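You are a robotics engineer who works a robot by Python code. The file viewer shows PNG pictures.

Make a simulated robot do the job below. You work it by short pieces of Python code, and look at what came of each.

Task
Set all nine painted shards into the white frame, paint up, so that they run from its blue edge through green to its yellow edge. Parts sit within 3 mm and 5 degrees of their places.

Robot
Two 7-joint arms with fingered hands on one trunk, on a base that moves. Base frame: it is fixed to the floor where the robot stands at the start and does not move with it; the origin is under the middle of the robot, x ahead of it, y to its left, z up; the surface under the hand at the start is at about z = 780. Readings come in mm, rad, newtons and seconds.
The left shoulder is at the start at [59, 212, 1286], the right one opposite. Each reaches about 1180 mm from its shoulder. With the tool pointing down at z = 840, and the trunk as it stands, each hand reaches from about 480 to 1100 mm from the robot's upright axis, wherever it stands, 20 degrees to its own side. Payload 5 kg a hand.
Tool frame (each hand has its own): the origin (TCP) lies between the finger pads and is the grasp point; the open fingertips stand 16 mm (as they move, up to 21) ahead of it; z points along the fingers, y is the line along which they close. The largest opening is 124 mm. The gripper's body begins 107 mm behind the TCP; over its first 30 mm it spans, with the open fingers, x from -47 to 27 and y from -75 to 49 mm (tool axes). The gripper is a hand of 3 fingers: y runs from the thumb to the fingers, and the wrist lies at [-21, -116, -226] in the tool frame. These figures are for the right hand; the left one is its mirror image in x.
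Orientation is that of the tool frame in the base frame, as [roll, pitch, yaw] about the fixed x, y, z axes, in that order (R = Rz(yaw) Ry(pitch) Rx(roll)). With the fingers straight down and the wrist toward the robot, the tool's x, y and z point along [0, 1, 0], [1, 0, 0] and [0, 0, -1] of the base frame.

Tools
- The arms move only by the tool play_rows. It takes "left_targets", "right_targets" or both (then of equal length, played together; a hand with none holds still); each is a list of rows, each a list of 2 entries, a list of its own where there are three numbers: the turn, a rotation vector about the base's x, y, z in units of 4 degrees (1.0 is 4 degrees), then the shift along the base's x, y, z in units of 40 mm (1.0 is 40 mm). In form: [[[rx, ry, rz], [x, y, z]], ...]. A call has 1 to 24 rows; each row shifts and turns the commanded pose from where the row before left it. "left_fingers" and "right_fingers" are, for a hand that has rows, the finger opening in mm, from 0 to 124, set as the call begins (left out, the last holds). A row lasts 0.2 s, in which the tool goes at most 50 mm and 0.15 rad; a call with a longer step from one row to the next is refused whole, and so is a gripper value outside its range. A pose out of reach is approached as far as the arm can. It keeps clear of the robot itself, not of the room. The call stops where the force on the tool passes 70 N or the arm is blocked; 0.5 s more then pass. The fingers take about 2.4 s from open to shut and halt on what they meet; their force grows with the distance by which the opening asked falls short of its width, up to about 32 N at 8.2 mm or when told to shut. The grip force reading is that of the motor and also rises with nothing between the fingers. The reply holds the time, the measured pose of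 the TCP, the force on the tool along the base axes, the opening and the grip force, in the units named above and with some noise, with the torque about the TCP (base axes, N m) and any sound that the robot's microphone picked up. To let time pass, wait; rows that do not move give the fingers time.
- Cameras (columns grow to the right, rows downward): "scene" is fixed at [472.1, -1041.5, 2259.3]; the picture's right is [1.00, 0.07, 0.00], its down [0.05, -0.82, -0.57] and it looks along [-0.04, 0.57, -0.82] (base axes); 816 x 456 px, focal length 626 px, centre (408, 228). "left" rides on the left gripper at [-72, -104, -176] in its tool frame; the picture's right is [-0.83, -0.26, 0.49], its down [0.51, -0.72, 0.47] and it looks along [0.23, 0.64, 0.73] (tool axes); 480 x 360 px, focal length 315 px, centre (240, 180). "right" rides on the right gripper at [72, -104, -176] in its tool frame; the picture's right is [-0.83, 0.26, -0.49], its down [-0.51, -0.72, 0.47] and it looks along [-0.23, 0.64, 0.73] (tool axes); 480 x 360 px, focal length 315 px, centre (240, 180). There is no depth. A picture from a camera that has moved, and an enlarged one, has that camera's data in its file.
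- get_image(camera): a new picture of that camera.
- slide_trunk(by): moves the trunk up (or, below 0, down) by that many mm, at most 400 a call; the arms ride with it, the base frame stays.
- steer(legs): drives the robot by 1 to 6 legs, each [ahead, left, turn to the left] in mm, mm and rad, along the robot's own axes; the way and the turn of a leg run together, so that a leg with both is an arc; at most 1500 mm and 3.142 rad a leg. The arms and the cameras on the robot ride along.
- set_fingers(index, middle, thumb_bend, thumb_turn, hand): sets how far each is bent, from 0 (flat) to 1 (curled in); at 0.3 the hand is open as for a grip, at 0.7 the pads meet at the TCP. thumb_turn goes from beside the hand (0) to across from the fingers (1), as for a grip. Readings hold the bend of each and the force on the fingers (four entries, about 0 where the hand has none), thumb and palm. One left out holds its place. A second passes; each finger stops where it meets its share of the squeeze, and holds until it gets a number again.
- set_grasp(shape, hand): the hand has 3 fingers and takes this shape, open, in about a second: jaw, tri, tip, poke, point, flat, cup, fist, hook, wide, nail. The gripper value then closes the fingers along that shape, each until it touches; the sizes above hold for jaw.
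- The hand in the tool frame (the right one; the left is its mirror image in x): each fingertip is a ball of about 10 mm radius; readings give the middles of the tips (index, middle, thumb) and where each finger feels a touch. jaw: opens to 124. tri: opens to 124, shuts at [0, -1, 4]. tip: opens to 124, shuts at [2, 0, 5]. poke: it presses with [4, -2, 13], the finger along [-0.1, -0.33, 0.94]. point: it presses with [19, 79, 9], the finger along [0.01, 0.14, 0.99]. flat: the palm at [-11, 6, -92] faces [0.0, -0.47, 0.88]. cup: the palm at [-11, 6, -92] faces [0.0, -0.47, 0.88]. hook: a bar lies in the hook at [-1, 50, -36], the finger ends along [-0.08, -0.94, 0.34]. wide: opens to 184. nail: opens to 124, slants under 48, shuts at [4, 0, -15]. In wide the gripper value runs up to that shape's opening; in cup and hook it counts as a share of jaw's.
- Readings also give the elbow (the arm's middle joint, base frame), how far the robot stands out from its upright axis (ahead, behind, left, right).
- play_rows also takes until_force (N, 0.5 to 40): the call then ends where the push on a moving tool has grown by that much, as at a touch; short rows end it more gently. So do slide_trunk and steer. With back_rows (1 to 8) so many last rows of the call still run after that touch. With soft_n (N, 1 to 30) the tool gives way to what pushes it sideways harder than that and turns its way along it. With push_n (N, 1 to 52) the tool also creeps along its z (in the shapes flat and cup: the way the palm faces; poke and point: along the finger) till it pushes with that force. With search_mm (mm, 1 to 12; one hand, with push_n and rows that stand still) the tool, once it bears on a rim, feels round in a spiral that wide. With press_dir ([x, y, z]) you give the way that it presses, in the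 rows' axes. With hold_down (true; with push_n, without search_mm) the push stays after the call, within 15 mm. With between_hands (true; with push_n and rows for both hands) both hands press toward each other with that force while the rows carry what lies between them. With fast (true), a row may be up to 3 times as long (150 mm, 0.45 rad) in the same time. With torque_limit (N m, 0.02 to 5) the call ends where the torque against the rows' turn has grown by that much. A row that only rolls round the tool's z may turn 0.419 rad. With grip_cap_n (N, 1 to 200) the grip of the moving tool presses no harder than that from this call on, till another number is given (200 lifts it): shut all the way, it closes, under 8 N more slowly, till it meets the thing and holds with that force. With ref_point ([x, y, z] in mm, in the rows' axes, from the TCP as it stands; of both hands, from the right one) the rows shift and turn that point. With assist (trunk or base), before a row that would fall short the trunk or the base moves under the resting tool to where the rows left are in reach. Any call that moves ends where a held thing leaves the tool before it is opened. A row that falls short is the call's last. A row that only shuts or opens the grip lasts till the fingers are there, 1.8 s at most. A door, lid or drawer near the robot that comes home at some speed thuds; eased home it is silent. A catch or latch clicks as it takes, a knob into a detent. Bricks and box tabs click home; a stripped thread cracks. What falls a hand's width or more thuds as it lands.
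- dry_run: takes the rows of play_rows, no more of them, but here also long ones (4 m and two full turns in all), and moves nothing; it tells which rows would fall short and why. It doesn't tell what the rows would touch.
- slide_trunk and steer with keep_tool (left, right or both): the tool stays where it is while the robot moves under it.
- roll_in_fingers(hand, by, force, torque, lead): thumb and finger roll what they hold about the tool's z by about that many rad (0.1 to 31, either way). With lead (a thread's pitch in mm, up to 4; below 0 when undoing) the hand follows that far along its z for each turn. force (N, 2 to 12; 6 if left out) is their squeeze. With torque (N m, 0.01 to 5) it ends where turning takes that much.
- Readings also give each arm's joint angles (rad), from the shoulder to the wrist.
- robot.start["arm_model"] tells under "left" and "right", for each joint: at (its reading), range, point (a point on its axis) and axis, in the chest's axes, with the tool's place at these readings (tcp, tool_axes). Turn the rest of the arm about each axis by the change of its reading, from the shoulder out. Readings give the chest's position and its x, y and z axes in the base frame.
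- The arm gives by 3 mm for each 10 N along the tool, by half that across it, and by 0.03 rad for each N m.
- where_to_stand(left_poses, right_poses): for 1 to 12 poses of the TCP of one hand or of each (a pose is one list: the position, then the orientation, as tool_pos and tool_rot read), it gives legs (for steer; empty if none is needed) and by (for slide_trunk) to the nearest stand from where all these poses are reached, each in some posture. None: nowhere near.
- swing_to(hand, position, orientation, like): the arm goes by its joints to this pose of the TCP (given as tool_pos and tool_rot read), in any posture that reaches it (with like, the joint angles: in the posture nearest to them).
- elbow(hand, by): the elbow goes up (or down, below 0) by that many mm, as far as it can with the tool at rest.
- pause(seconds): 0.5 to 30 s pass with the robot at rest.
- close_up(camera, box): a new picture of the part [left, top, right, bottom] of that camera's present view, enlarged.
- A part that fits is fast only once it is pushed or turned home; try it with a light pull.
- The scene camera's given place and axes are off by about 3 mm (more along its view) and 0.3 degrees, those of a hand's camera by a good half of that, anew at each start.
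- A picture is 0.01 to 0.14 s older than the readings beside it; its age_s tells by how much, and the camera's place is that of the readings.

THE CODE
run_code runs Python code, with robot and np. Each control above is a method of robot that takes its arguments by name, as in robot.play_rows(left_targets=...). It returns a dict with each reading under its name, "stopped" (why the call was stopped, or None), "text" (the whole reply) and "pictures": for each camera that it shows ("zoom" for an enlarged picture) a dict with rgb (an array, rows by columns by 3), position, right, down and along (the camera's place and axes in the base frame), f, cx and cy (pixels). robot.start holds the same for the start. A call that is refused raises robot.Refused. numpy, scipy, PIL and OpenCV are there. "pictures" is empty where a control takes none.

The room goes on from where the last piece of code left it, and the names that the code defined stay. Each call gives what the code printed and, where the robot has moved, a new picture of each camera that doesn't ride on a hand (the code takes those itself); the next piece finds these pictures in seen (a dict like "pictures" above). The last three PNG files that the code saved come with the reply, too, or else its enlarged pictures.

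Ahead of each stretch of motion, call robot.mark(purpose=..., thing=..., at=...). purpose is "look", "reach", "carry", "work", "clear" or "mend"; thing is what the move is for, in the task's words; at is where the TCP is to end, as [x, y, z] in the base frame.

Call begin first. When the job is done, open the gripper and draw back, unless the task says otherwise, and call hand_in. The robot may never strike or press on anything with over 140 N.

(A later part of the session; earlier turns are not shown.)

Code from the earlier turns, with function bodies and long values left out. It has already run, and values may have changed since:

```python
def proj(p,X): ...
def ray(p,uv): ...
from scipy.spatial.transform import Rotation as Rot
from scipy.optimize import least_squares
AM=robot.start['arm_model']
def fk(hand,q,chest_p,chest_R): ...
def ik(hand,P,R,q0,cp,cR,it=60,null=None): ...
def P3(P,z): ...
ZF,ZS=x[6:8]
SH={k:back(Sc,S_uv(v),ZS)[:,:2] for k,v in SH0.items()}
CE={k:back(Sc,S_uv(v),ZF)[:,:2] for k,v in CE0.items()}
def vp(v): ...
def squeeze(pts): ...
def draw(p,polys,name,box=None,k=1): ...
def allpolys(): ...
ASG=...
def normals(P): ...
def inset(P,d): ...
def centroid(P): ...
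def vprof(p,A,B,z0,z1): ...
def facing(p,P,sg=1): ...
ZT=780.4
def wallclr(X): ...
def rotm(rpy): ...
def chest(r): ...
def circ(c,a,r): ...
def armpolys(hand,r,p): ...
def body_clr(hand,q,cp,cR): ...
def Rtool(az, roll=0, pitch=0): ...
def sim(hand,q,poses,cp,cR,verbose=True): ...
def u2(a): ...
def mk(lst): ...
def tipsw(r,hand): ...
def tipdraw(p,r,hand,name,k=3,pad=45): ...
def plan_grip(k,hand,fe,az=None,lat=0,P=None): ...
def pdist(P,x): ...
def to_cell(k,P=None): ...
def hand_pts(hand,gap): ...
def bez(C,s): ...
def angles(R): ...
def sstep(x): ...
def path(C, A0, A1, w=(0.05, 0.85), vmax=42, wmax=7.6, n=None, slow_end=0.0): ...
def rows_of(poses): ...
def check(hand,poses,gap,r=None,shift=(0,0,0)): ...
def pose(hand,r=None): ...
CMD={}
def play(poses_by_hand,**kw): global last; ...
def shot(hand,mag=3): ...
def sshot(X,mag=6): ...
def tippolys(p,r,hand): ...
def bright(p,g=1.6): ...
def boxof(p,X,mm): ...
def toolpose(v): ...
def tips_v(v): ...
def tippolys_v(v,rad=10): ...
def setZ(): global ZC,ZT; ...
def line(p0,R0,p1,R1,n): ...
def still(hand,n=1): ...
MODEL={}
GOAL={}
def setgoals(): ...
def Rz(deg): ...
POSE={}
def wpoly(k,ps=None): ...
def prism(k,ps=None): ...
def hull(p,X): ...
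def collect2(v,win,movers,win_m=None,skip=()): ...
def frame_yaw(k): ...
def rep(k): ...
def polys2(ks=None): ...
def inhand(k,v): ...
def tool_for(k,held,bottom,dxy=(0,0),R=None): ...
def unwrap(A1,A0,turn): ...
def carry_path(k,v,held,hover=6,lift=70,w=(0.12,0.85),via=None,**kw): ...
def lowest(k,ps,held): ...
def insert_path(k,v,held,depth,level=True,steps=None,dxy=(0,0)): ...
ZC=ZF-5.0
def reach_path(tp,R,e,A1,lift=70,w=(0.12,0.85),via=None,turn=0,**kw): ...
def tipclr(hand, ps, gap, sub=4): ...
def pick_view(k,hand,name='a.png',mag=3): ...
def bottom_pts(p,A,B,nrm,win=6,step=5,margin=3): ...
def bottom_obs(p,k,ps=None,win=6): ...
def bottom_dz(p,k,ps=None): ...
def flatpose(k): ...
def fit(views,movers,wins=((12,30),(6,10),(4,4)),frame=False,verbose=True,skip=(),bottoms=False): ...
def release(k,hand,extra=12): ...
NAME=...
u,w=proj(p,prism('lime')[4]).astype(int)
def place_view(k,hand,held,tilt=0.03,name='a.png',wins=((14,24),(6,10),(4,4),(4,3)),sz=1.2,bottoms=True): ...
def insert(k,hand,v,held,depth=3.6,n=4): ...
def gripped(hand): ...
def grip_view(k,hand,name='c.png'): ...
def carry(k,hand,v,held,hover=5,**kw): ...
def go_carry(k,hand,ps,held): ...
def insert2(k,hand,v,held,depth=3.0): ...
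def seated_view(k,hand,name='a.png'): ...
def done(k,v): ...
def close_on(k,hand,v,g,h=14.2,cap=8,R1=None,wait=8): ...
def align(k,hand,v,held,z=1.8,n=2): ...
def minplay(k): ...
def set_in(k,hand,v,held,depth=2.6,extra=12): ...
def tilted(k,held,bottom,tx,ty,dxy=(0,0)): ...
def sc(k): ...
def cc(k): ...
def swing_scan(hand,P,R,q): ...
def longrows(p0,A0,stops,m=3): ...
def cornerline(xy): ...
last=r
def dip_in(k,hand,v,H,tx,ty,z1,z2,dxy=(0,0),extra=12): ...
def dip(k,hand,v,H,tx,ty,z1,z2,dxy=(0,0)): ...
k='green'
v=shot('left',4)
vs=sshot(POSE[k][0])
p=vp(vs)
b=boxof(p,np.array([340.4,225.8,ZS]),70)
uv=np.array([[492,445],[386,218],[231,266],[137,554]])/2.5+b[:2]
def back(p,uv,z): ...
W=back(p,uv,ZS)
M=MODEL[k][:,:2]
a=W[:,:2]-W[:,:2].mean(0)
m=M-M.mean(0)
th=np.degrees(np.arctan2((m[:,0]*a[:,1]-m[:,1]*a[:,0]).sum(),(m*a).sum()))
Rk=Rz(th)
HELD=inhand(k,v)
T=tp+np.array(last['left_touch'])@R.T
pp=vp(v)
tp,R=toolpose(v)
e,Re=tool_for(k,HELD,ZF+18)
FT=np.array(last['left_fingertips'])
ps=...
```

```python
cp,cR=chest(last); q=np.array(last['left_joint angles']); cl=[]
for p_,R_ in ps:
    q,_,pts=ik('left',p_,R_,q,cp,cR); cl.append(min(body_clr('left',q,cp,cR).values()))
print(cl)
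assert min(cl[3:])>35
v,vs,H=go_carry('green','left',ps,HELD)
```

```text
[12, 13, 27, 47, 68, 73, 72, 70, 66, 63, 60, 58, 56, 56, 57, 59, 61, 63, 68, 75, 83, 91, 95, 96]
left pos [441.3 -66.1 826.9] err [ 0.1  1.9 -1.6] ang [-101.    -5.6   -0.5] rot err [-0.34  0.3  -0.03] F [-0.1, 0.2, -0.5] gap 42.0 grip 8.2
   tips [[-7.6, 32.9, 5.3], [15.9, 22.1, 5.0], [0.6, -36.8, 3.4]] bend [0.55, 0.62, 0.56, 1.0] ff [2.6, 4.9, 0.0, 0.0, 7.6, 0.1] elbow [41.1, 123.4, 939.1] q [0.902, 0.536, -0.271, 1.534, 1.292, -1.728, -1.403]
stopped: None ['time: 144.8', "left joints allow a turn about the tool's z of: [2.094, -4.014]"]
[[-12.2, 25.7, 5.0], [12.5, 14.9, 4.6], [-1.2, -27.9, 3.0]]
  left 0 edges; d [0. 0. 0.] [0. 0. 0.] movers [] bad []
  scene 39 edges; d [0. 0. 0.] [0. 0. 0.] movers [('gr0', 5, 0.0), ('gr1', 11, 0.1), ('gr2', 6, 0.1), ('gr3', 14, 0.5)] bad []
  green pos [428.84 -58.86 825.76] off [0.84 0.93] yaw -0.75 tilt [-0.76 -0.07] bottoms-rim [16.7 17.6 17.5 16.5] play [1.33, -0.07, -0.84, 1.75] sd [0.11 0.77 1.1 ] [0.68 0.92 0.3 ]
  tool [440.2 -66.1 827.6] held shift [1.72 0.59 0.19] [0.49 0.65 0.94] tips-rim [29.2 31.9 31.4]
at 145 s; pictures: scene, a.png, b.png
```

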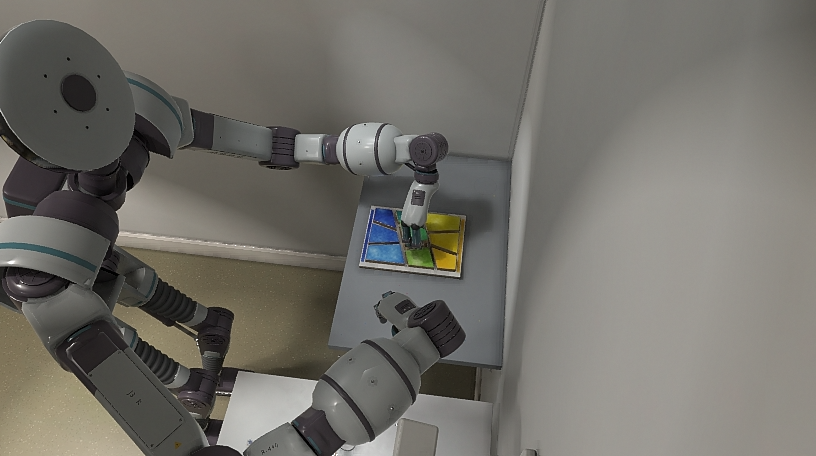

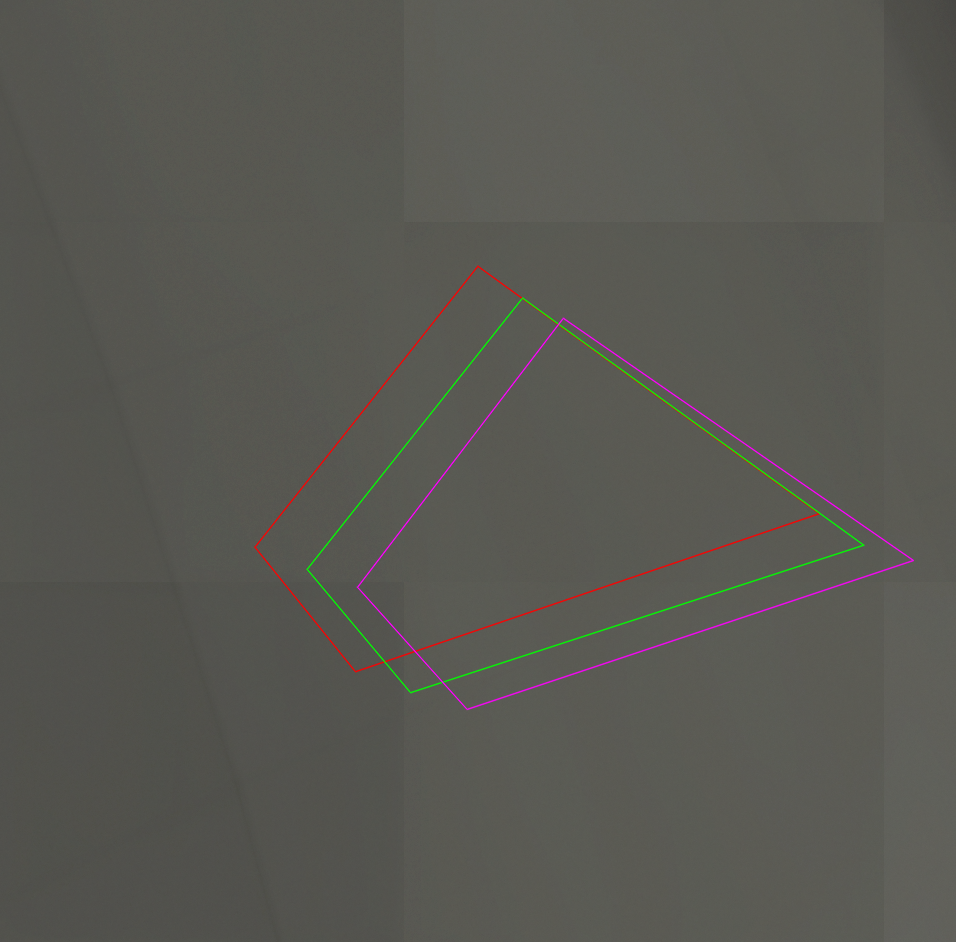

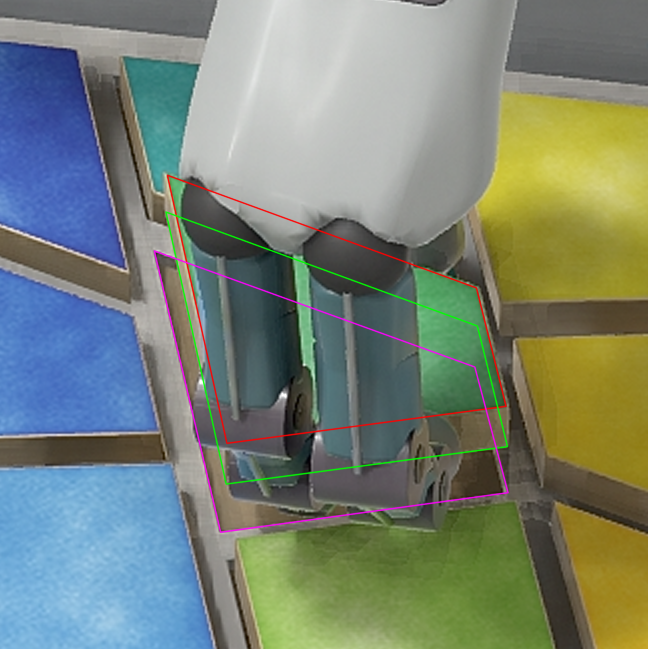

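```python
from PIL import Image
L=robot.get_image(camera='left')['pictures']['left']; Rr=robot.get_image(camera='right')['pictures']['right']
Image.fromarray(np.hstack([L['rgb'],Rr['rgb']]).astype(np.uint8)).resize((1440,540)).save('a.png')
z=robot.close_up(camera='scene',box=[310,100,480,230])['pictures']['zoom']; Image.fromarray(z['rgb'].astype(np.uint8)).save('b.png')
q=np.array(last['left_joint angles']); p_,R_,pts,ax=fk('left',q,*chest(last)); print(pts.round()); print(L['position'])
el,wr=pts[4],pts[5]; c=np.array(L['position']); t=(wr-pts[3])/np.linalg.norm(wr-pts[3]); d=c-wr; print('cam along forearm',d@t,'radial',np.linalg.norm(d-(d@t)*t))
print(last['text'])
```

```text
[[-194. -194. 1286.]
 [-193. -110. 1286.]
 [-133.  -37. 1178.]
 [  39.  125.  939.]
 [ 184.  113.  957.]
 [ 461.   49. 1052.]
 [ 459.   16. 1009.]]
[372.1  54.3 994.5]
cam along forearm -100.28498459201785 radial 35.087637929605066
time: 144.8
left_tool_pos: [441.3, -66.1, 826.9]
left_tool_rot: [3.133, -0.097, -0.192]
left_force: [-0.1, 0.2, -0.5]
left_torque: [0.0, 0.0, 0.03]
left_finger_gap: 42.0
left_finger_force: 8.2
left_shape: jaw
left_bend: [0.55, 0.62, 0.56, 1.0]
left_finger forces: [2.6, 4.9, 0.0, 0.0, 7.6, 0.1]
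left_fingertips: [[-7.6, 32.9, 5.3], [15.9, 22.1, 5.0], [0.6, -36.8, 3.4]]
left_touch: [[-12.2, 25.7, 5.0], [12.5, 14.9, 4.6], [-1.2, -27.9, 3.0]]
left_joint angles: [0.902, 0.536, -0.271, 1.534, 1.292, -1.728, -1.403]
left_elbow: [41.1, 123.4, 939.1]
right_tool_pos: [417.7, -453.1, 999.0]
right_tool_rot: [3.136, 0.0, -2.579]
right_force: [-0.9, 0.1, -0.9]
right_torque: [-0.06, 0.03, 0.01]
right_finger_gap: 83.8
right_finger_force: 0.1
right_shape: jaw
right_bend: [0.43, 0.43, 0.43, 0.99]
right_finger forces: [0.0, 0.1, 0.0, 0.1, 0.0, 0.0]
right_fingertips: [[8.8, 52.7, 5.1], [-15.5, 51.6, 4.4], [-0.4, -54.1, 4.2]]
right_joint angles: [1.812, 0.764, -1.477, 1.592, 2.094, -1.407, -1.37]
right_elbow: [172.8, -839.9, 1231.1]
left joints allow a turn about the tool's z of: [2.094, -4.014]
trunk travel left (down, up): [-477.0, 87.0]
robot x, y, heading: [-248.8, -319.4, 0.001]
stands out: [818.0, 260.0, 534.0, 601.0]
chest position: [-212.4, -321.9, 1293.9]
chest axes: [[0.9226, -0.0029, -0.3858], [0.0032, 1.0, 0.0], [0.3858, -0.0012, 0.9226]]
at 145 s; pictures: a.png, b.png
```

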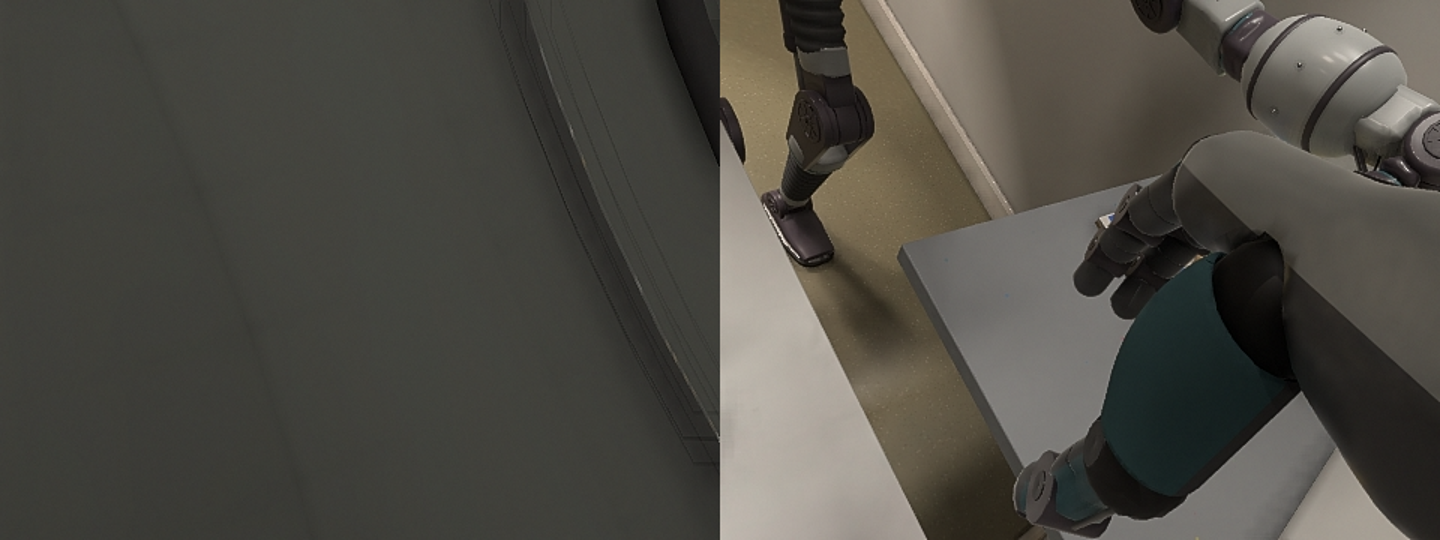

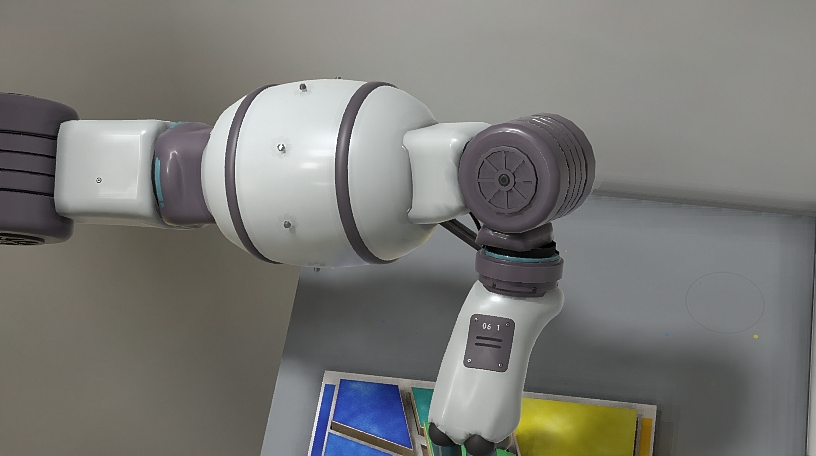

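```python
cp,cR=chest(last); q0=np.array(last['left_joint angles']); P0,R0,pts,ax=fk('left',q0,cp,cR)
cam=P0+R0@[-72,-104,-176]
def nullstep(hand,q,cp,cR,P,R,s):
    p,r,pts,axs=fk(hand,q,cp,cR); J=np.vstack([np.cross(axs,p-pts).T/300,axs.T]); n=np.linalg.svd(J)[2][-1]
    de=sum(n[j]*np.cross(axs[j],pts[3]-pts[j]) for j in range(3))
    if de[2]<0: n=-n
    return ik(hand,P,R,q+s*n,cp,cR)
def bulge_d(X,pts):
    a,b=pts[4],pts[5]; t=(b-a)/np.linalg.norm(b-a); c=a+(b-a)*0.42; d=X-c; s=d@t; r=np.linalg.norm(d-np.outer(s,t),axis=1)
    ell=(np.hypot(s/112,r/80)-1)*85; sb=np.clip((X-a)@t,0,np.linalg.norm(b-a)); cap=np.linalg.norm(X-a-np.outer(sb,t),axis=1)-42
    return np.minimum(ell,cap)
targets=np.r_[prism('green')[:4],wpoly('sky'),wpoly('blue')]
for dz in (0,80):
    q,_,pts=ik('left',P0,R0,q0,cp+[0,0,dz],cR)
    for i in range(22):
        los=min(bulge_d(cam+np.outer(np.linspace(0,1,30),X-cam),pts).min() for X in targets)
        print(dz,pts[3].round(),body_clr('left',q,cp+[0,0,dz],cR),'cam',bulge_d(cam[None],pts).round(),'los',round(los),q.round(2))
        q,_,pts=nullstep('left',q,cp+[0,0,dz],cR,P0,R0,0.14)
print(AM['left']['range'])
```

```text
0 [ 39. 125. 939.] {'el': 97, 'bul': 118, 'wr': 166, 'cam': 198} cam [-21.] los -21 [ 0.9   0.54 -0.27  1.53  1.29 -1.73 -1.4 ]
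0 [ 40. 147. 955.] {'el': 75, 'bul': 109, 'wr': 166, 'cam': 198} cam [-16.] los -16 [ 0.92  0.6  -0.35  1.53  1.36 -1.66 -1.39]
0 [ 41. 167. 973.] {'el': 56, 'bul': 100, 'wr': 166, 'cam': 198} cam [-10.] los -10 [ 0.95  0.65 -0.44  1.53  1.42 -1.6  -1.37]
0 [ 44. 185. 991.] {'el': 38, 'bul': 92, 'wr': 166, 'cam': 198} cam [-4.] los -4 [ 0.99  0.7  -0.52  1.53  1.48 -1.54 -1.37]
0 [  47.  201. 1010.] {'el': 23, 'bul': 86, 'wr': 166, 'cam': 198} cam [2.] los 2 [ 1.03  0.75 -0.62  1.53  1.54 -1.47 -1.36]
0 [  50.  214. 1030.] {'el': 11, 'bul': 80, 'wr': 166, 'cam': 198} cam [7.] los 7 [ 1.08  0.79 -0.71  1.53  1.6  -1.42 -1.36]
0 [  54.  225. 1049.] {'el': 1, 'bul': 75, 'wr': 166, 'cam': 198} cam [13.] los 13 [ 1.13  0.83 -0.81  1.53  1.65 -1.36 -1.37]
0 [  59.  235. 1068.] {'el': -6, 'bul': 71, 'wr': 166, 'cam': 198} cam [18.] los 18 [ 1.19  0.87 -0.9   1.53  1.71 -1.31 -1.37]
0 [  64.  243. 1087.] {'el': -12, 'bul': 67, 'wr': 166, 'cam': 198} cam [23.] los 23 [ 1.25  0.89 -1.    1.53  1.76 -1.26 -1.38]
0 [  69.  249. 1105.] {'el': -16, 'bul': 65, 'wr': 166, 'cam': 198} cam [28.] los 28 [ 1.31  0.91 -1.1   1.53  1.81 -1.21 -1.39]
0 [  74.  253. 1123.] {'el': -18, 'bul': 62, 'wr': 166, 'cam': 198} cam [32.] los 32 [ 1.38  0.93 -1.2   1.53  1.86 -1.16 -1.41]
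0 [  79.  257. 1140.] {'el': -19, 'bul': 61, 'wr': 166, 'cam': 198} cam [36.] los 36 [ 1.44  0.95 -1.31  1.53  1.91 -1.12 -1.42]
0 [  85.  259. 1157.] {'el': -19, 'bul': 60, 'wr': 166, 'cam': 198} cam [40.] los 40 [ 1.51  0.95 -1.41  1.53  1.96 -1.08 -1.44]
0 [  90.  260. 1174.] {'el': -18, 'bul': 59, 'wr': 166, 'cam': 198} cam [44.] los 44 [ 1.58  0.96 -1.51  1.53  2.01 -1.04 -1.46]
0 [  96.  260. 1190.] {'el': -15, 'bul': 59, 'wr': 166, 'cam': 198} cam [48.] los 48 [ 1.65  0.96 -1.61  1.53  2.07 -1.   -1.48]
0 [ 102.  259. 1206.] {'el': -18, 'bul': 59, 'wr': 166, 'cam': 198} cam [51.] los 51 [ 1.72  0.96 -1.71  1.53  2.12 -0.96 -1.51]
0 [ 108.  257. 1222.] {'el': -19, 'bul': 60, 'wr': 166, 'cam': 198} cam [53.] los 53 [ 1.78  0.95 -1.81  1.53  2.18 -0.93 -1.54]
0 [ 115.  254. 1238.] {'el': -19, 'bul': 61, 'wr': 166, 'cam': 198} cam [55.] los 55 [ 1.85  0.94 -1.9   1.53  2.24 -0.89 -1.57]
0 [ 121.  251. 1254.] {'el': -18, 'bul': 62, 'wr': 166, 'cam': 198} cam [57.] los 57 [ 1.91  0.92 -2.    1.53  2.3  -0.86 -1.6 ]
0 [ 128.  246. 1269.] {'el': -16, 'bul': 64, 'wr': 166, 'cam': 198} cam [58.] los 58 [ 1.97  0.9  -2.09  1.53  2.37 -0.83 -1.64]
0 [ 135.  240. 1285.] {'el': -13, 'bul': 67, 'wr': 166, 'cam': 198} cam [59.] los 59 [ 2.02  0.88 -2.18  1.53  2.45 -0.8  -1.69]
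0 [ 142.  233. 1300.] {'el': -8, 'bul': 69, 'wr': 166, 'cam': 198} cam [60.] los 60 [ 2.08  0.86 -2.26  1.53  2.52 -0.77 -1.74]
80 [  25.  113. 1002.] {'el': 111, 'bul': 123, 'wr': 166, 'cam': 198} cam [-11.] los -11 [ 0.85  0.51 -0.3   1.43  1.25 -1.64 -1.52]
80 [  27.  134. 1017.] {'el': 90, 'bul': 114, 'wr': 166, 'cam': 198} cam [-6.] los -6 [ 0.88  0.56 -0.38  1.43  1.31 -1.58 -1.5 ]
80 [  30.  153. 1033.] {'el': 71, 'bul': 106, 'wr': 166, 'cam': 198} cam [-1.] los -1 [ 0.91  0.62 -0.47  1.43  1.38 -1.52 -1.49]
80 [  34.  170. 1050.] {'el': 54, 'bul': 99, 'wr': 166, 'cam': 198} cam [5.] los 5 [ 0.94  0.67 -0.56  1.43  1.45 -1.46 -1.48]
80 [  39.  185. 1068.] {'el': 40, 'bul': 92, 'wr': 166, 'cam': 198} cam [10.] los 10 [ 0.98  0.71 -0.65  1.43  1.51 -1.4  -1.47]
80 [  45.  198. 1085.] {'el': 28, 'bul': 86, 'wr': 166, 'cam': 198} cam [16.] los 16 [ 1.03  0.75 -0.75  1.43  1.57 -1.34 -1.47]
80 [  51.  209. 1103.] {'el': 18, 'bul': 81, 'wr': 166, 'cam': 198} cam [21.] los 21 [ 1.08  0.79 -0.84  1.43  1.63 -1.29 -1.47]
80 [  57.  218. 1121.] {'el': 11, 'bul': 77, 'wr': 166, 'cam': 198} cam [26.] los 26 [ 1.13  0.82 -0.94  1.43  1.69 -1.23 -1.48]
80 [  63.  225. 1139.] {'el': 5, 'bul': 74, 'wr': 166, 'cam': 198} cam [31.] los 31 [ 1.19  0.84 -1.04  1.43  1.74 -1.18 -1.49]
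80 [  70.  231. 1156.] {'el': 1, 'bul': 71, 'wr': 166, 'cam': 198} cam [35.] los 35 [ 1.25  0.86 -1.14  1.43  1.8  -1.14 -1.5 ]
80 [  77.  235. 1173.] {'el': -1, 'bul': 69, 'wr': 166, 'cam': 198} cam [40.] los 40 [ 1.31  0.88 -1.24  1.43  1.86 -1.09 -1.51]
80 [  84.  239. 1189.] {'el': -2, 'bul': 68, 'wr': 166, 'cam': 198} cam [44.] los 44 [ 1.37  0.89 -1.34  1.43  1.91 -1.05 -1.52]
80 [  92.  241. 1205.] {'el': -1, 'bul': 66, 'wr': 166, 'cam': 198} cam [48.] los 48 [ 1.44  0.9  -1.44  1.43  1.97 -1.01 -1.54]
80 [  99.  241. 1221.] {'el': 1, 'bul': 66, 'wr': 166, 'cam': 198} cam [52.] los 52 [ 1.5   0.9  -1.54  1.43  2.03 -0.97 -1.56]
80 [ 106.  241. 1236.] {'el': 2, 'bul': 66, 'wr': 166, 'cam': 198} cam [54.] los 54 [ 1.56  0.9  -1.64  1.43  2.09 -0.93 -1.59]
80 [ 114.  240. 1252.] {'el': 0, 'bul': 66, 'wr': 166, 'cam': 198} cam [55.] los 55 [ 1.63  0.89 -1.74  1.43  2.15 -0.9  -1.62]
80 [ 122.  238. 1267.] {'el': -1, 'bul': 67, 'wr': 166, 'cam': 198} cam [57.] los 57 [ 1.69  0.89 -1.83  1.43  2.22 -0.86 -1.65]
80 [ 130.  234. 1281.] {'el': -1, 'bul': 68, 'wr': 166, 'cam': 198} cam [58.] los 58 [ 1.75  0.87 -1.93  1.43  2.29 -0.83 -1.68]
80 [ 138.  230. 1296.] {'el': 0, 'bul': 70, 'wr': 166, 'cam': 198} cam [60.] los 60 [ 1.8   0.86 -2.02  1.43  2.36 -0.8  -1.72]
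80 [ 146.  225. 1310.] {'el': 2, 'bul': 72, 'wr': 166, 'cam': 198} cam [61.] los 61 [ 1.86  0.84 -2.11  1.43  2.44 -0.77 -1.77]
80 [ 154.  218. 1324.] {'el': 6, 'bul': 74, 'wr': 166, 'cam': 198} cam [62.] los 62 [ 1.9   0.82 -2.19  1.43  2.52 -0.74 -1.82]
80 [ 162.  211. 1337.] {'el': 11, 'bul': 77, 'wr': 166, 'cam': 198} cam [63.] los 63 [ 1.95  0.8  -2.27  1.43  2.6  -0.72 -1.87]
[[-1.15192, 2.96706], [-0.40143, 2.56563], [-2.56563, 2.56563], [0.03491, 2.51327], [-2.86234, 2.86234], [-2.00713, 2.00713], [-3.00197, 3.00197]]
at 145 s; pictures: none, as the robot has not moved
```

```python
q,_,pts=ik('left',P0,R0,q0,cp,cR); p_,R_,pts,ax=fk('left',q0,cp,cR)
print(ax.round(2)); t=ax[4]*np.sign(ax[4]@(pts[5]-pts[4])); wr=pts[5]; print(t, np.cross(t,pts[5]-pts[4]).round(1))
import cv2
im=np.ascontiguousarray(z['rgb'].astype(np.uint8)); im=cv2.resize(im,None,fx=1.6,fy=1.6)
zz=dict(z); 
view=wr-np.array(z['position']); n=np.cross(t,view); n/=np.linalg.norm(n)
for s in range(0,300,20):
    for r_ in (-80,-60,-40,-20,0,20,40,60,80):
        u=proj(zz,wr-s*t+r_*n)*1.6; cv2.circle(im,(int(u[0]),int(u[1])),2,(255,0,0) if s%100 else (0,0,255),-1)
u=proj(zz,cam)*1.6; cv2.circle(im,(int(u[0]),int(u[1])),6,(0,255,0),2)
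Image.fromarray(im).save('a.png')
d=cam-wr; print(d@t,np.linalg.norm(d-(d@t)*t))
```

```text
[[-0.   -1.    0.  ]
 [ 0.87 -0.    0.48]
 [-0.42 -0.51  0.75]
 [ 0.   -0.83 -0.56]
 [-0.92  0.21 -0.32]
 [-0.37 -0.73  0.58]
 [ 0.04  0.61  0.79]]
[ 0.92312271 -0.21402614  0.31955528] [-0.  0.  0.]
Traceback (most recent call last):
  File "code92", line 9, in <module>
    u=proj(zz,wr-s*t+r_*n)*1.6; cv2.circle(im,(int(u[0]),int(u[1])),2,(255,0,0) if s%100 else (0,0,255),-1)
      ~~~~^^^^^^^^^^^^^^^^
  File "code2", line 5, in proj
    c=cam(p); X=np.asarray(X,float); Y=(X-c['P'])@c['R'].T
TypeError: 'numpy.ndarray' object is not callable
at 145 s; pictures: none, as the robot has not moved
```

```python
import linecache, re
campos=cam.copy()
defs={}
for fn in [f for f in linecache.cache if f.startswith('code')]:
    src=''.join(linecache.cache[fn][2])
    for m_ in re.finditer(r'^def (\w+)\(',src,re.M): defs.setdefault(m_.group(1),[]).append(fn)
print({n_:f_ for n_,f_ in defs.items() if not callable(globals().get(n_))})
print(defs.get('back'), defs.get('cam'))
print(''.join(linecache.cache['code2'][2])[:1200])
```

```text
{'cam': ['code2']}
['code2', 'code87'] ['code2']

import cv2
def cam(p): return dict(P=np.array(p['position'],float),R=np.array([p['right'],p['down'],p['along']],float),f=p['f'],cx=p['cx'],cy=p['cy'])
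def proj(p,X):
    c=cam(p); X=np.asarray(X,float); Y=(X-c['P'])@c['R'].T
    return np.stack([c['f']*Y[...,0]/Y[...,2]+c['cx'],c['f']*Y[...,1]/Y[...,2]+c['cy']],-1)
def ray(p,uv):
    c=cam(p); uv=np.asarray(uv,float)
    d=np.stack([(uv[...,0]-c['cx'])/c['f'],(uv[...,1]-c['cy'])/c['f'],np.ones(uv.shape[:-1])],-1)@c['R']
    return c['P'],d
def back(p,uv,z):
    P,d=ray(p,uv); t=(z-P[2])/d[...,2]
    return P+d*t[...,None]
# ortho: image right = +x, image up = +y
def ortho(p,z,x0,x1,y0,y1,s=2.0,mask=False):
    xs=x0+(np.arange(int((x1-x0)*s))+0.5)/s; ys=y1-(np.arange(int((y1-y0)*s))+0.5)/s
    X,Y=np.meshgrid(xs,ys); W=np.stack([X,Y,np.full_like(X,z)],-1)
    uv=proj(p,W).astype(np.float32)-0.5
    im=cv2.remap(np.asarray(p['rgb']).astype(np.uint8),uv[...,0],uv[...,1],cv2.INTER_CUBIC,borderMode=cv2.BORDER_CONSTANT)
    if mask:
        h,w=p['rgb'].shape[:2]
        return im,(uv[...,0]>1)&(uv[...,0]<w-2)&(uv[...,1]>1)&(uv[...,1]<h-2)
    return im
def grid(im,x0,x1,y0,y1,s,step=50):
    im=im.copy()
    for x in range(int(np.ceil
at 145 s; pictures: none, as the robot has not moved
```

```python
def cam(p): return dict(P=np.array(p['position'],float),R=np.array([p['right'],p['down'],p['along']],float),f=p['f'],cx=p['cx'],cy=p['cy'])
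def back(p,uv,z):
    P,d=ray(p,uv); t=(z-P[2])/d[...,2]
    return P+d*t[...,None]
im=np.ascontiguousarray(zz['rgb'].astype(np.uint8)); im=cv2.resize(im,None,fx=1.6,fy=1.6)
for s_ in range(0,300,20):
    for r_ in (-80,-60,-40,-20,0,20,40,60,80):
        u_=proj(zz,wr-s_*t+r_*n)*1.6; cv2.circle(im,(int(u_[0]),int(u_[1])),2,(255,0,0) if s_%100 else (0,0,255),-1)
u_=proj(zz,campos)*1.6; cv2.circle(im,(int(u_[0]),int(u_[1])),6,(0,255,0),2)
Image.fromarray(im).save('a.png')
d=campos-wr; print(d@t,np.linalg.norm(d-(d@t)*t))
for dz in (0,80):
    q,_,pts=ik('left',P0,R0,q0,cp+[0,0,dz],cR)
    for i in range(8):
        tt=(pts[5]-pts[4])/np.linalg.norm(pts[5]-pts[4]); d=campos-pts[5]
        print(dz,pts[3].round(),body_clr('left',q,cp+[0,0,dz],cR)['el'],round(d@tt),round(np.linalg.norm(d-(d@tt)*tt)))
        q,_,pts=nullstep('left',q,cp+[0,0,dz],cR,P0,R0,0.14)
```

```text
-101.63151729956529 31.43477594360025
0 [ 39. 125. 939.] 97 -102 31
0 [ 40. 147. 955.] 75 -99 38
0 [ 41. 167. 973.] 56 -97 44
0 [ 44. 185. 991.] 38 -94 50
0 [  47.  201. 1010.] 23 -91 56
0 [  50.  214. 1030.] 11 -87 61
0 [  54.  225. 1049.] 1 -84 66
0 [  59.  235. 1068.] -6 -80 70
80 [  25.  113. 1002.] 111 -97 43
80 [  27.  134. 1017.] 90 -95 48
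80 [  30.  153. 1033.] 71 -92 53
80 [  34.  170. 1050.] 54 -89 58
80 [  39.  185. 1068.] 40 -85 63
80 [  45.  198. 1085.] 28 -82 68
80 [  51.  209. 1103.] 18 -78 72
80 [  57.  218. 1121.] 11 -74 76
at 145 s; pictures: a.png
```

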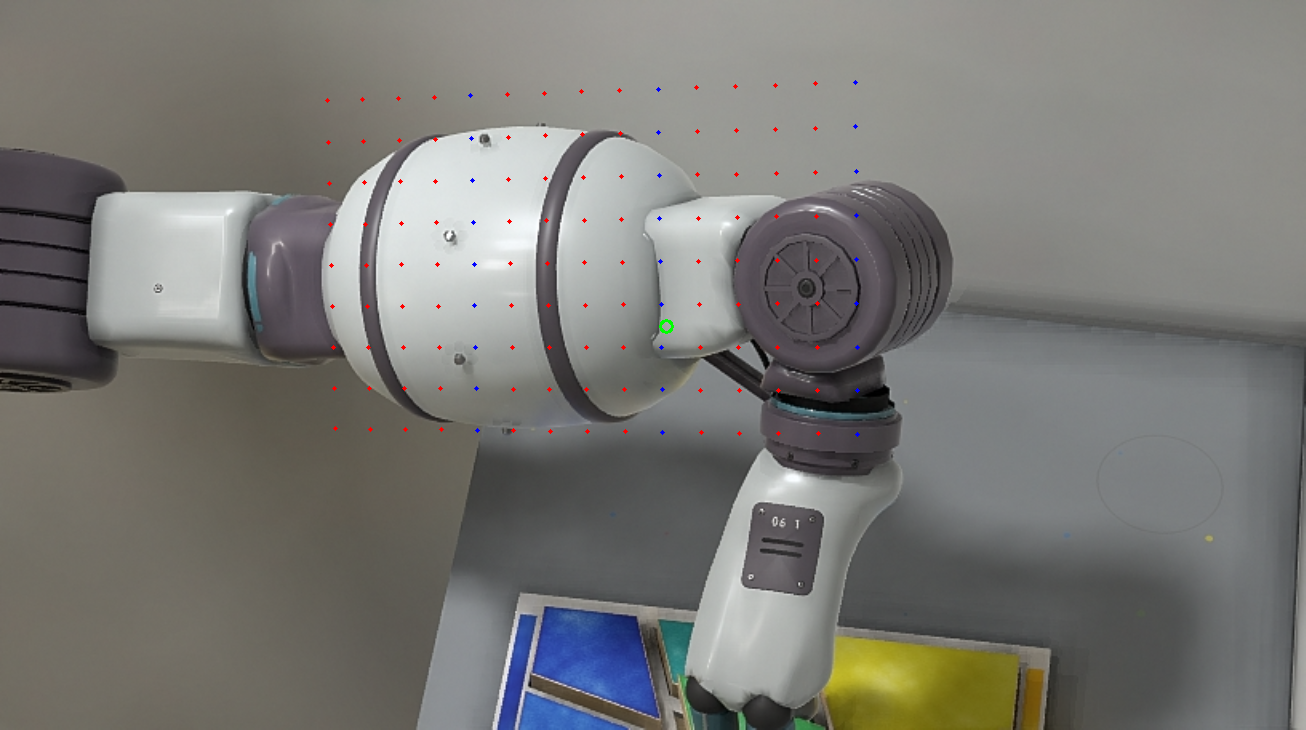

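```python
robot.mark(purpose='look',thing=NAME['green'],at=list(last['left_tool_pos']))
r=robot.elbow(hand='left',by=62); last=r; CMD['left']=pose('left',r)
print(r['stopped'],r['left_tool_pos'],r['left_tool_rot'],r['left_elbow'],r['left_force'],r['left_finger forces'],r['left_fingertips'],r['chest position'])
print(body_clr('left',np.array(r['left_joint angles']),*chest(r)))
v,vs,H=place_view('green','left',HELD)
```

```text
None [441.5, -67.2, 828.5] [3.14, -0.099, -0.192] [48.3, 184.3, 994.6] [0.2, -0.3, -0.4] [2.6, 4.9, 0.0, 0.0, 7.5, 0.1] [[-7.6, 32.9, 5.3], [15.9, 22.1, 5.0], [0.3, -35.5, 2.3]] [-212.3, -321.9, 1293.8]
{'el': 38, 'bul': 94, 'wr': 169, 'cam': 200}
  left 31 edges; d [-2.1  1.1  0.8] [-0.6 -1.7  1.9] movers [('gr0', 38, 0.2), ('gr2', 69, 0.1), ('gr3', 80, 0.2), ('grB2', 63, 0.6)] bad [('lemon', 0, 2.5), ('lemon', 3, 1.6), ('teal', 0, 1.6), ('teal', 3, 1.9), ('c10', 2, 3.5), ('c10', 3, 2.5), ('c11', 3, 1.8), ('c12', 3, 1.7)]
  scene 39 edges; d [0. 0. 0.] [0. 0. 0.] movers [('gr0', 5, 0.4), ('gr1', 11, 0.3), ('gr2', 6, 0.3), ('gr3', 13, 0.5)] bad []
  green pos [429.25 -59.63 826.01] off [1.34 0.26] yaw -0.53 tilt [-1.1  -0.35] bottoms-rim [16.7 18.  18.  16.7] play [0.69, -0.36, -0.17, 2.17] sd [0.05 0.08 0.15] [0.14 0.26 0.08]
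  tool [442.  -67.6 828.6] held shift [0.13 0.13 0.77] [0.55 0.96 0.69] tips-rim [30.  32.7 33.6]
at 146 s; pictures: scene, a.png, b.png
```

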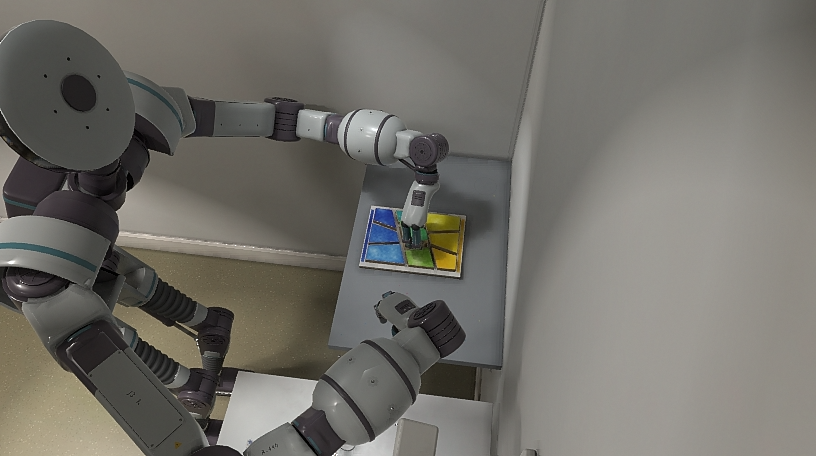

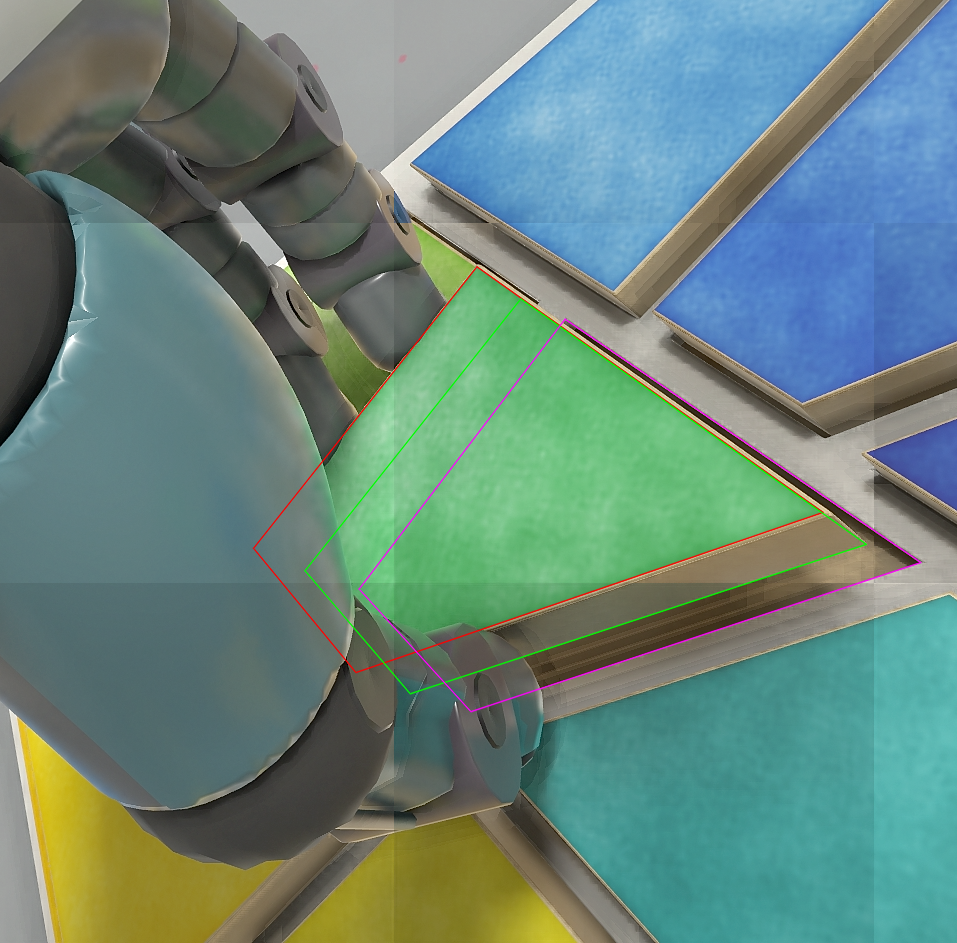

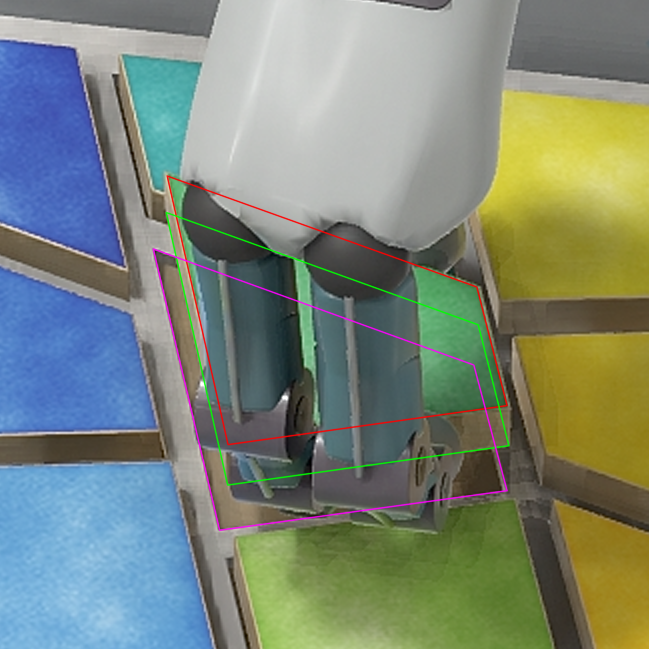

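```python
k='green'
tp,R=toolpose(v); e,Re=tilted(k,H,ZF+13.2,0,0,(0.2,-0.7)); FT=np.array(last['left_fingertips'])
print('tips will be',((e+FT@Re.T)[:,2]-ZF).round(1),(e-tp).round(1),angles(Re).round(1))
robot.mark(purpose='carry',thing=NAME[k],at=e.tolist())
r=play({'left':line(tp,R,e,Re,2)+[(e,Re)]*2},left_fingers=0,grip_cap_n=2.5)
print(r.get('left_touch'), body_clr('left',np.array(r['left_joint angles']),*chest(r)))
v,vs,H2=place_view(k,'left',H,wins=((14,14),(4,6),(4,4),(4,3)))
```

```text
tips will be [26.2 28.4 29. ] [-0.7 -0.8 -4.3] [-100.3   -4.8   -0.7]
left pos [439.5 -66.7 823.7] err [-1.8  1.7 -0.6] ang [-100.3   -4.7   -0.8] rot err [-0.1   0.15 -0.01] F [0.4, -0.1, 0.0] gap 30.5 grip 0.0
   tips [[-8.0, 28.3, 5.2], [15.2, 12.9, 4.5], [-0.4, -27.2, 2.4]] bend [0.58, 0.67, 0.59, 1.0] ff [0.0, 0.0, 0.0, 0.0, 0.0, 0.0] elbow [45.4, 187.3, 992.8] q [0.991, 0.702, -0.532, 1.52, 1.492, -1.536, -1.36]
stopped: stopped in row 4 (left hand): the held thing left the tool; the commanded pose is now the measured one ['time: 147.5', "left joints allow a turn about the tool's z of: [2.094, -3.84]", 'stopped in row 4 (left hand): the held thing left the tool; the commanded pose is now the measured one']
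None {'el': 39, 'bul': 92, 'wr': 165, 'cam': 197}
  left 28 edges; d [-0.7  1.4  0.9] [1.5 0.2 0.2] movers [('gr2', 35, 0.1)] bad [('navy', 0, 2.9), ('navy', 1, 1.5), ('lemon', 0, 2.0), ('sky', 1, 1.2), ('blue', 1, 1.4), ('teal', 1, 1.5), ('teal', 2, 2.2), ('c11', 2, 1.3), ('frame', 0, 1.3)]
  scene 34 edges; d [0. 0. 0.] [0. 0. 0.] movers [] bad []
  green pos [429.06 -55.7  820.41] off [0.55 4.19] yaw 2.79 tilt [1.09 0.55] bottoms-rim [12.3 11.  10.9 12.1] play [3.49, -1.97, -4.22, 0.23] sd [1.92 0.75 1.17] [1.7  1.66 0.65]
  tool [440.6 -67.4 824. ] held shift [ 0.54 -4.1   1.23] [-0.27 -0.87 -2.88] tips-rim [26.  28.4 28.6]
at 148 s; pictures: scene, a.png, b.png
```

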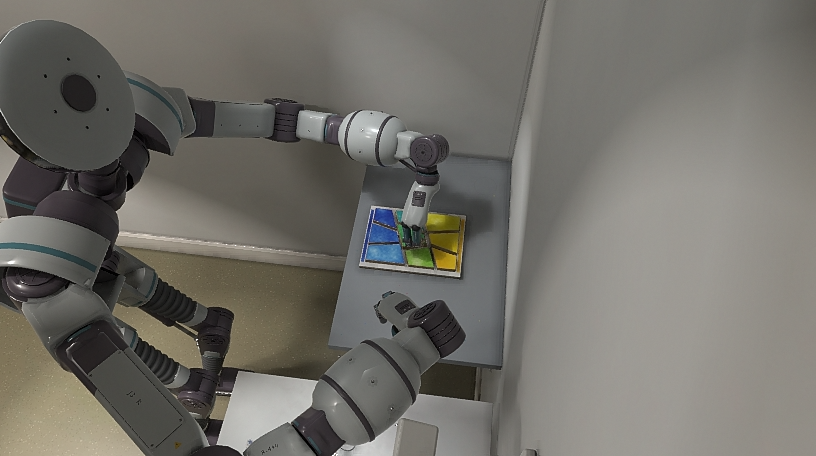

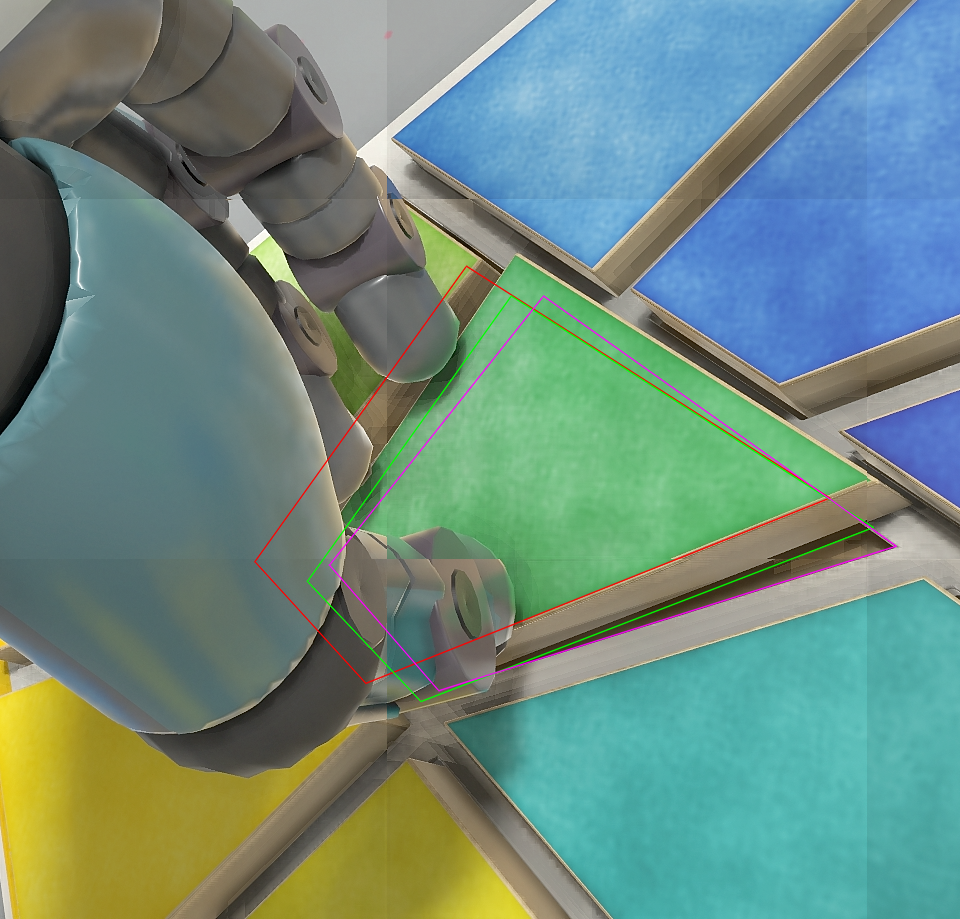

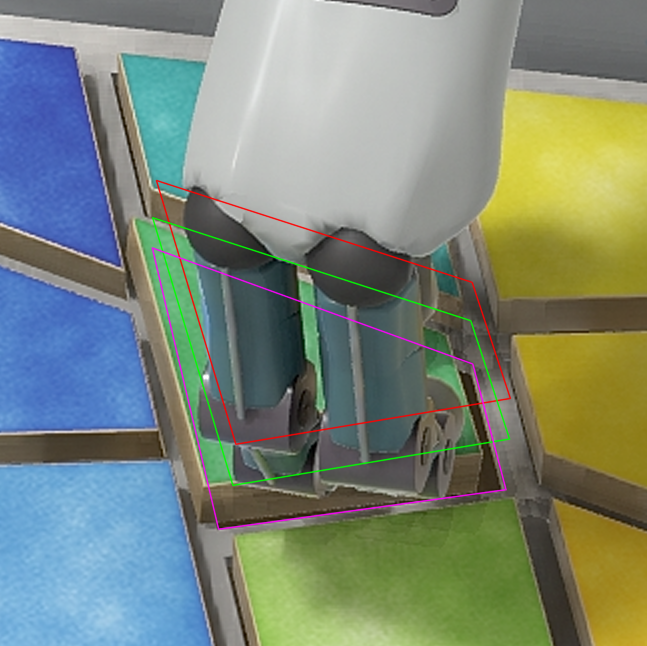

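```python
k='green'
bx=boxof(vp(v),POSE[k][0],80); bs=boxof(vp(vs),POSE[k][0],75)
uvL=np.array([[517,256],[866,478]])+bx[:2]; uvS=np.array([[208,484],[482,452],[135,218]])/2+bs[:2]
def mk(x): return (np.r_[GOAL[k],ZC+16.15]+x[:3],Rot.from_rotvec(x[3:]).as_matrix()@Rz(frame_yaw(k)))
def res(x):
    X=prism(k,mk(x))[:4]; return np.r_[(proj(vp(v),X[[0,3]])-uvL).ravel(),(proj(vp(vs),X[[0,1,3]])-uvS).ravel(),x[3:]*5]
s=least_squares(res,np.zeros(6)); POSE[k]=mk(s.x); print(s.fun.round(1),rep(k))
fit([v,vs],{k:np.r_[2,2,2,0.04,0.04,0.04]},wins=((6,8),(4,4),(4,3)))
print(prism(k).round(1)); print(CE['c11'].round(1))
pol=polys2([k])+[(prism(k)[4:],(0,255,0)),(P3(CE[ASG[k]],ZF),(255,0,255))]
p=vp(v); draw(bright(p,1.3),pol,'a.png',boxof(p,POSE[k][0],75)); p=vp(vs); draw(bright(p,1.3),pol,'b.png',boxof(p,POSE[k][0],75),2)
print('tips',tips_v(v).round(1))
```

```text
[-1.1 -0.4  0.8  0.5 -0.9  3.4  1.3  0.2 -0.8 -2.5  0.1  0.3  0.1] pos [423.81 -60.18 808.12] off [-5.22  0.19] yaw 1.61 tilt [ 2.89 -1.45] bottoms-rim [-0.5 -3.3 -2.   2.5] play [1.56, 5.3, 1.99, -5.26]
  left 31 edges; d [-0.7  1.4  0.9] [1.6 0.3 0.1] movers [('gr0', 46, 0.1), ('gr2', 40, 0.1), ('gr3', 78, 0.3)] bad [('navy', 0, 2.9), ('navy', 1, 1.5), ('lemon', 0, 2.1), ('sky', 1, 1.3), ('blue', 1, 1.5), ('teal', 1, 1.5), ('teal', 2, 2.2), ('c11', 2, 1.3), ('frame', 0, 1.2)]
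  scene 40 edges; d [0. 0. 0.] [0. 0. 0.] movers [('gr0', 4, 0.4), ('gr1', 8, 0.2), ('gr2', 10, 0.3), ('gr3', 26, 0.4)] bad []
  green pos [423.01 -59.71 807.4 ] off [-6.48 -0.09] yaw 1.80 tilt [4.5  1.24] bottoms-rim [ 1.  -4.4 -4.3  1.2] play [1.44, 6.51, 2.64, -6.74] sd [0.05 0.07 0.11] [0.16 0.21 0.09]
[[404.1 -95.3 809.5]
 [467.3 -78.3 804.1]
 [457.2 -45.4 804.2]
 [381.2 -20.6 809.6]
 [402.8 -95.7 793.6]
 [466.1 -78.6 788.2]
 [455.9 -45.8 788.3]
 [379.9 -20.9 793.8]]
[[407.3 -96.1]
 [473.4 -80.6]
 [463.9 -45.8]
 [386.  -17.7]]
tips [[428.  -94.  818.6]
 [453.5 -83.  821. ]
 [445.3 -40.7 821.2]]
at 148 s; pictures: a.png, b.png
```

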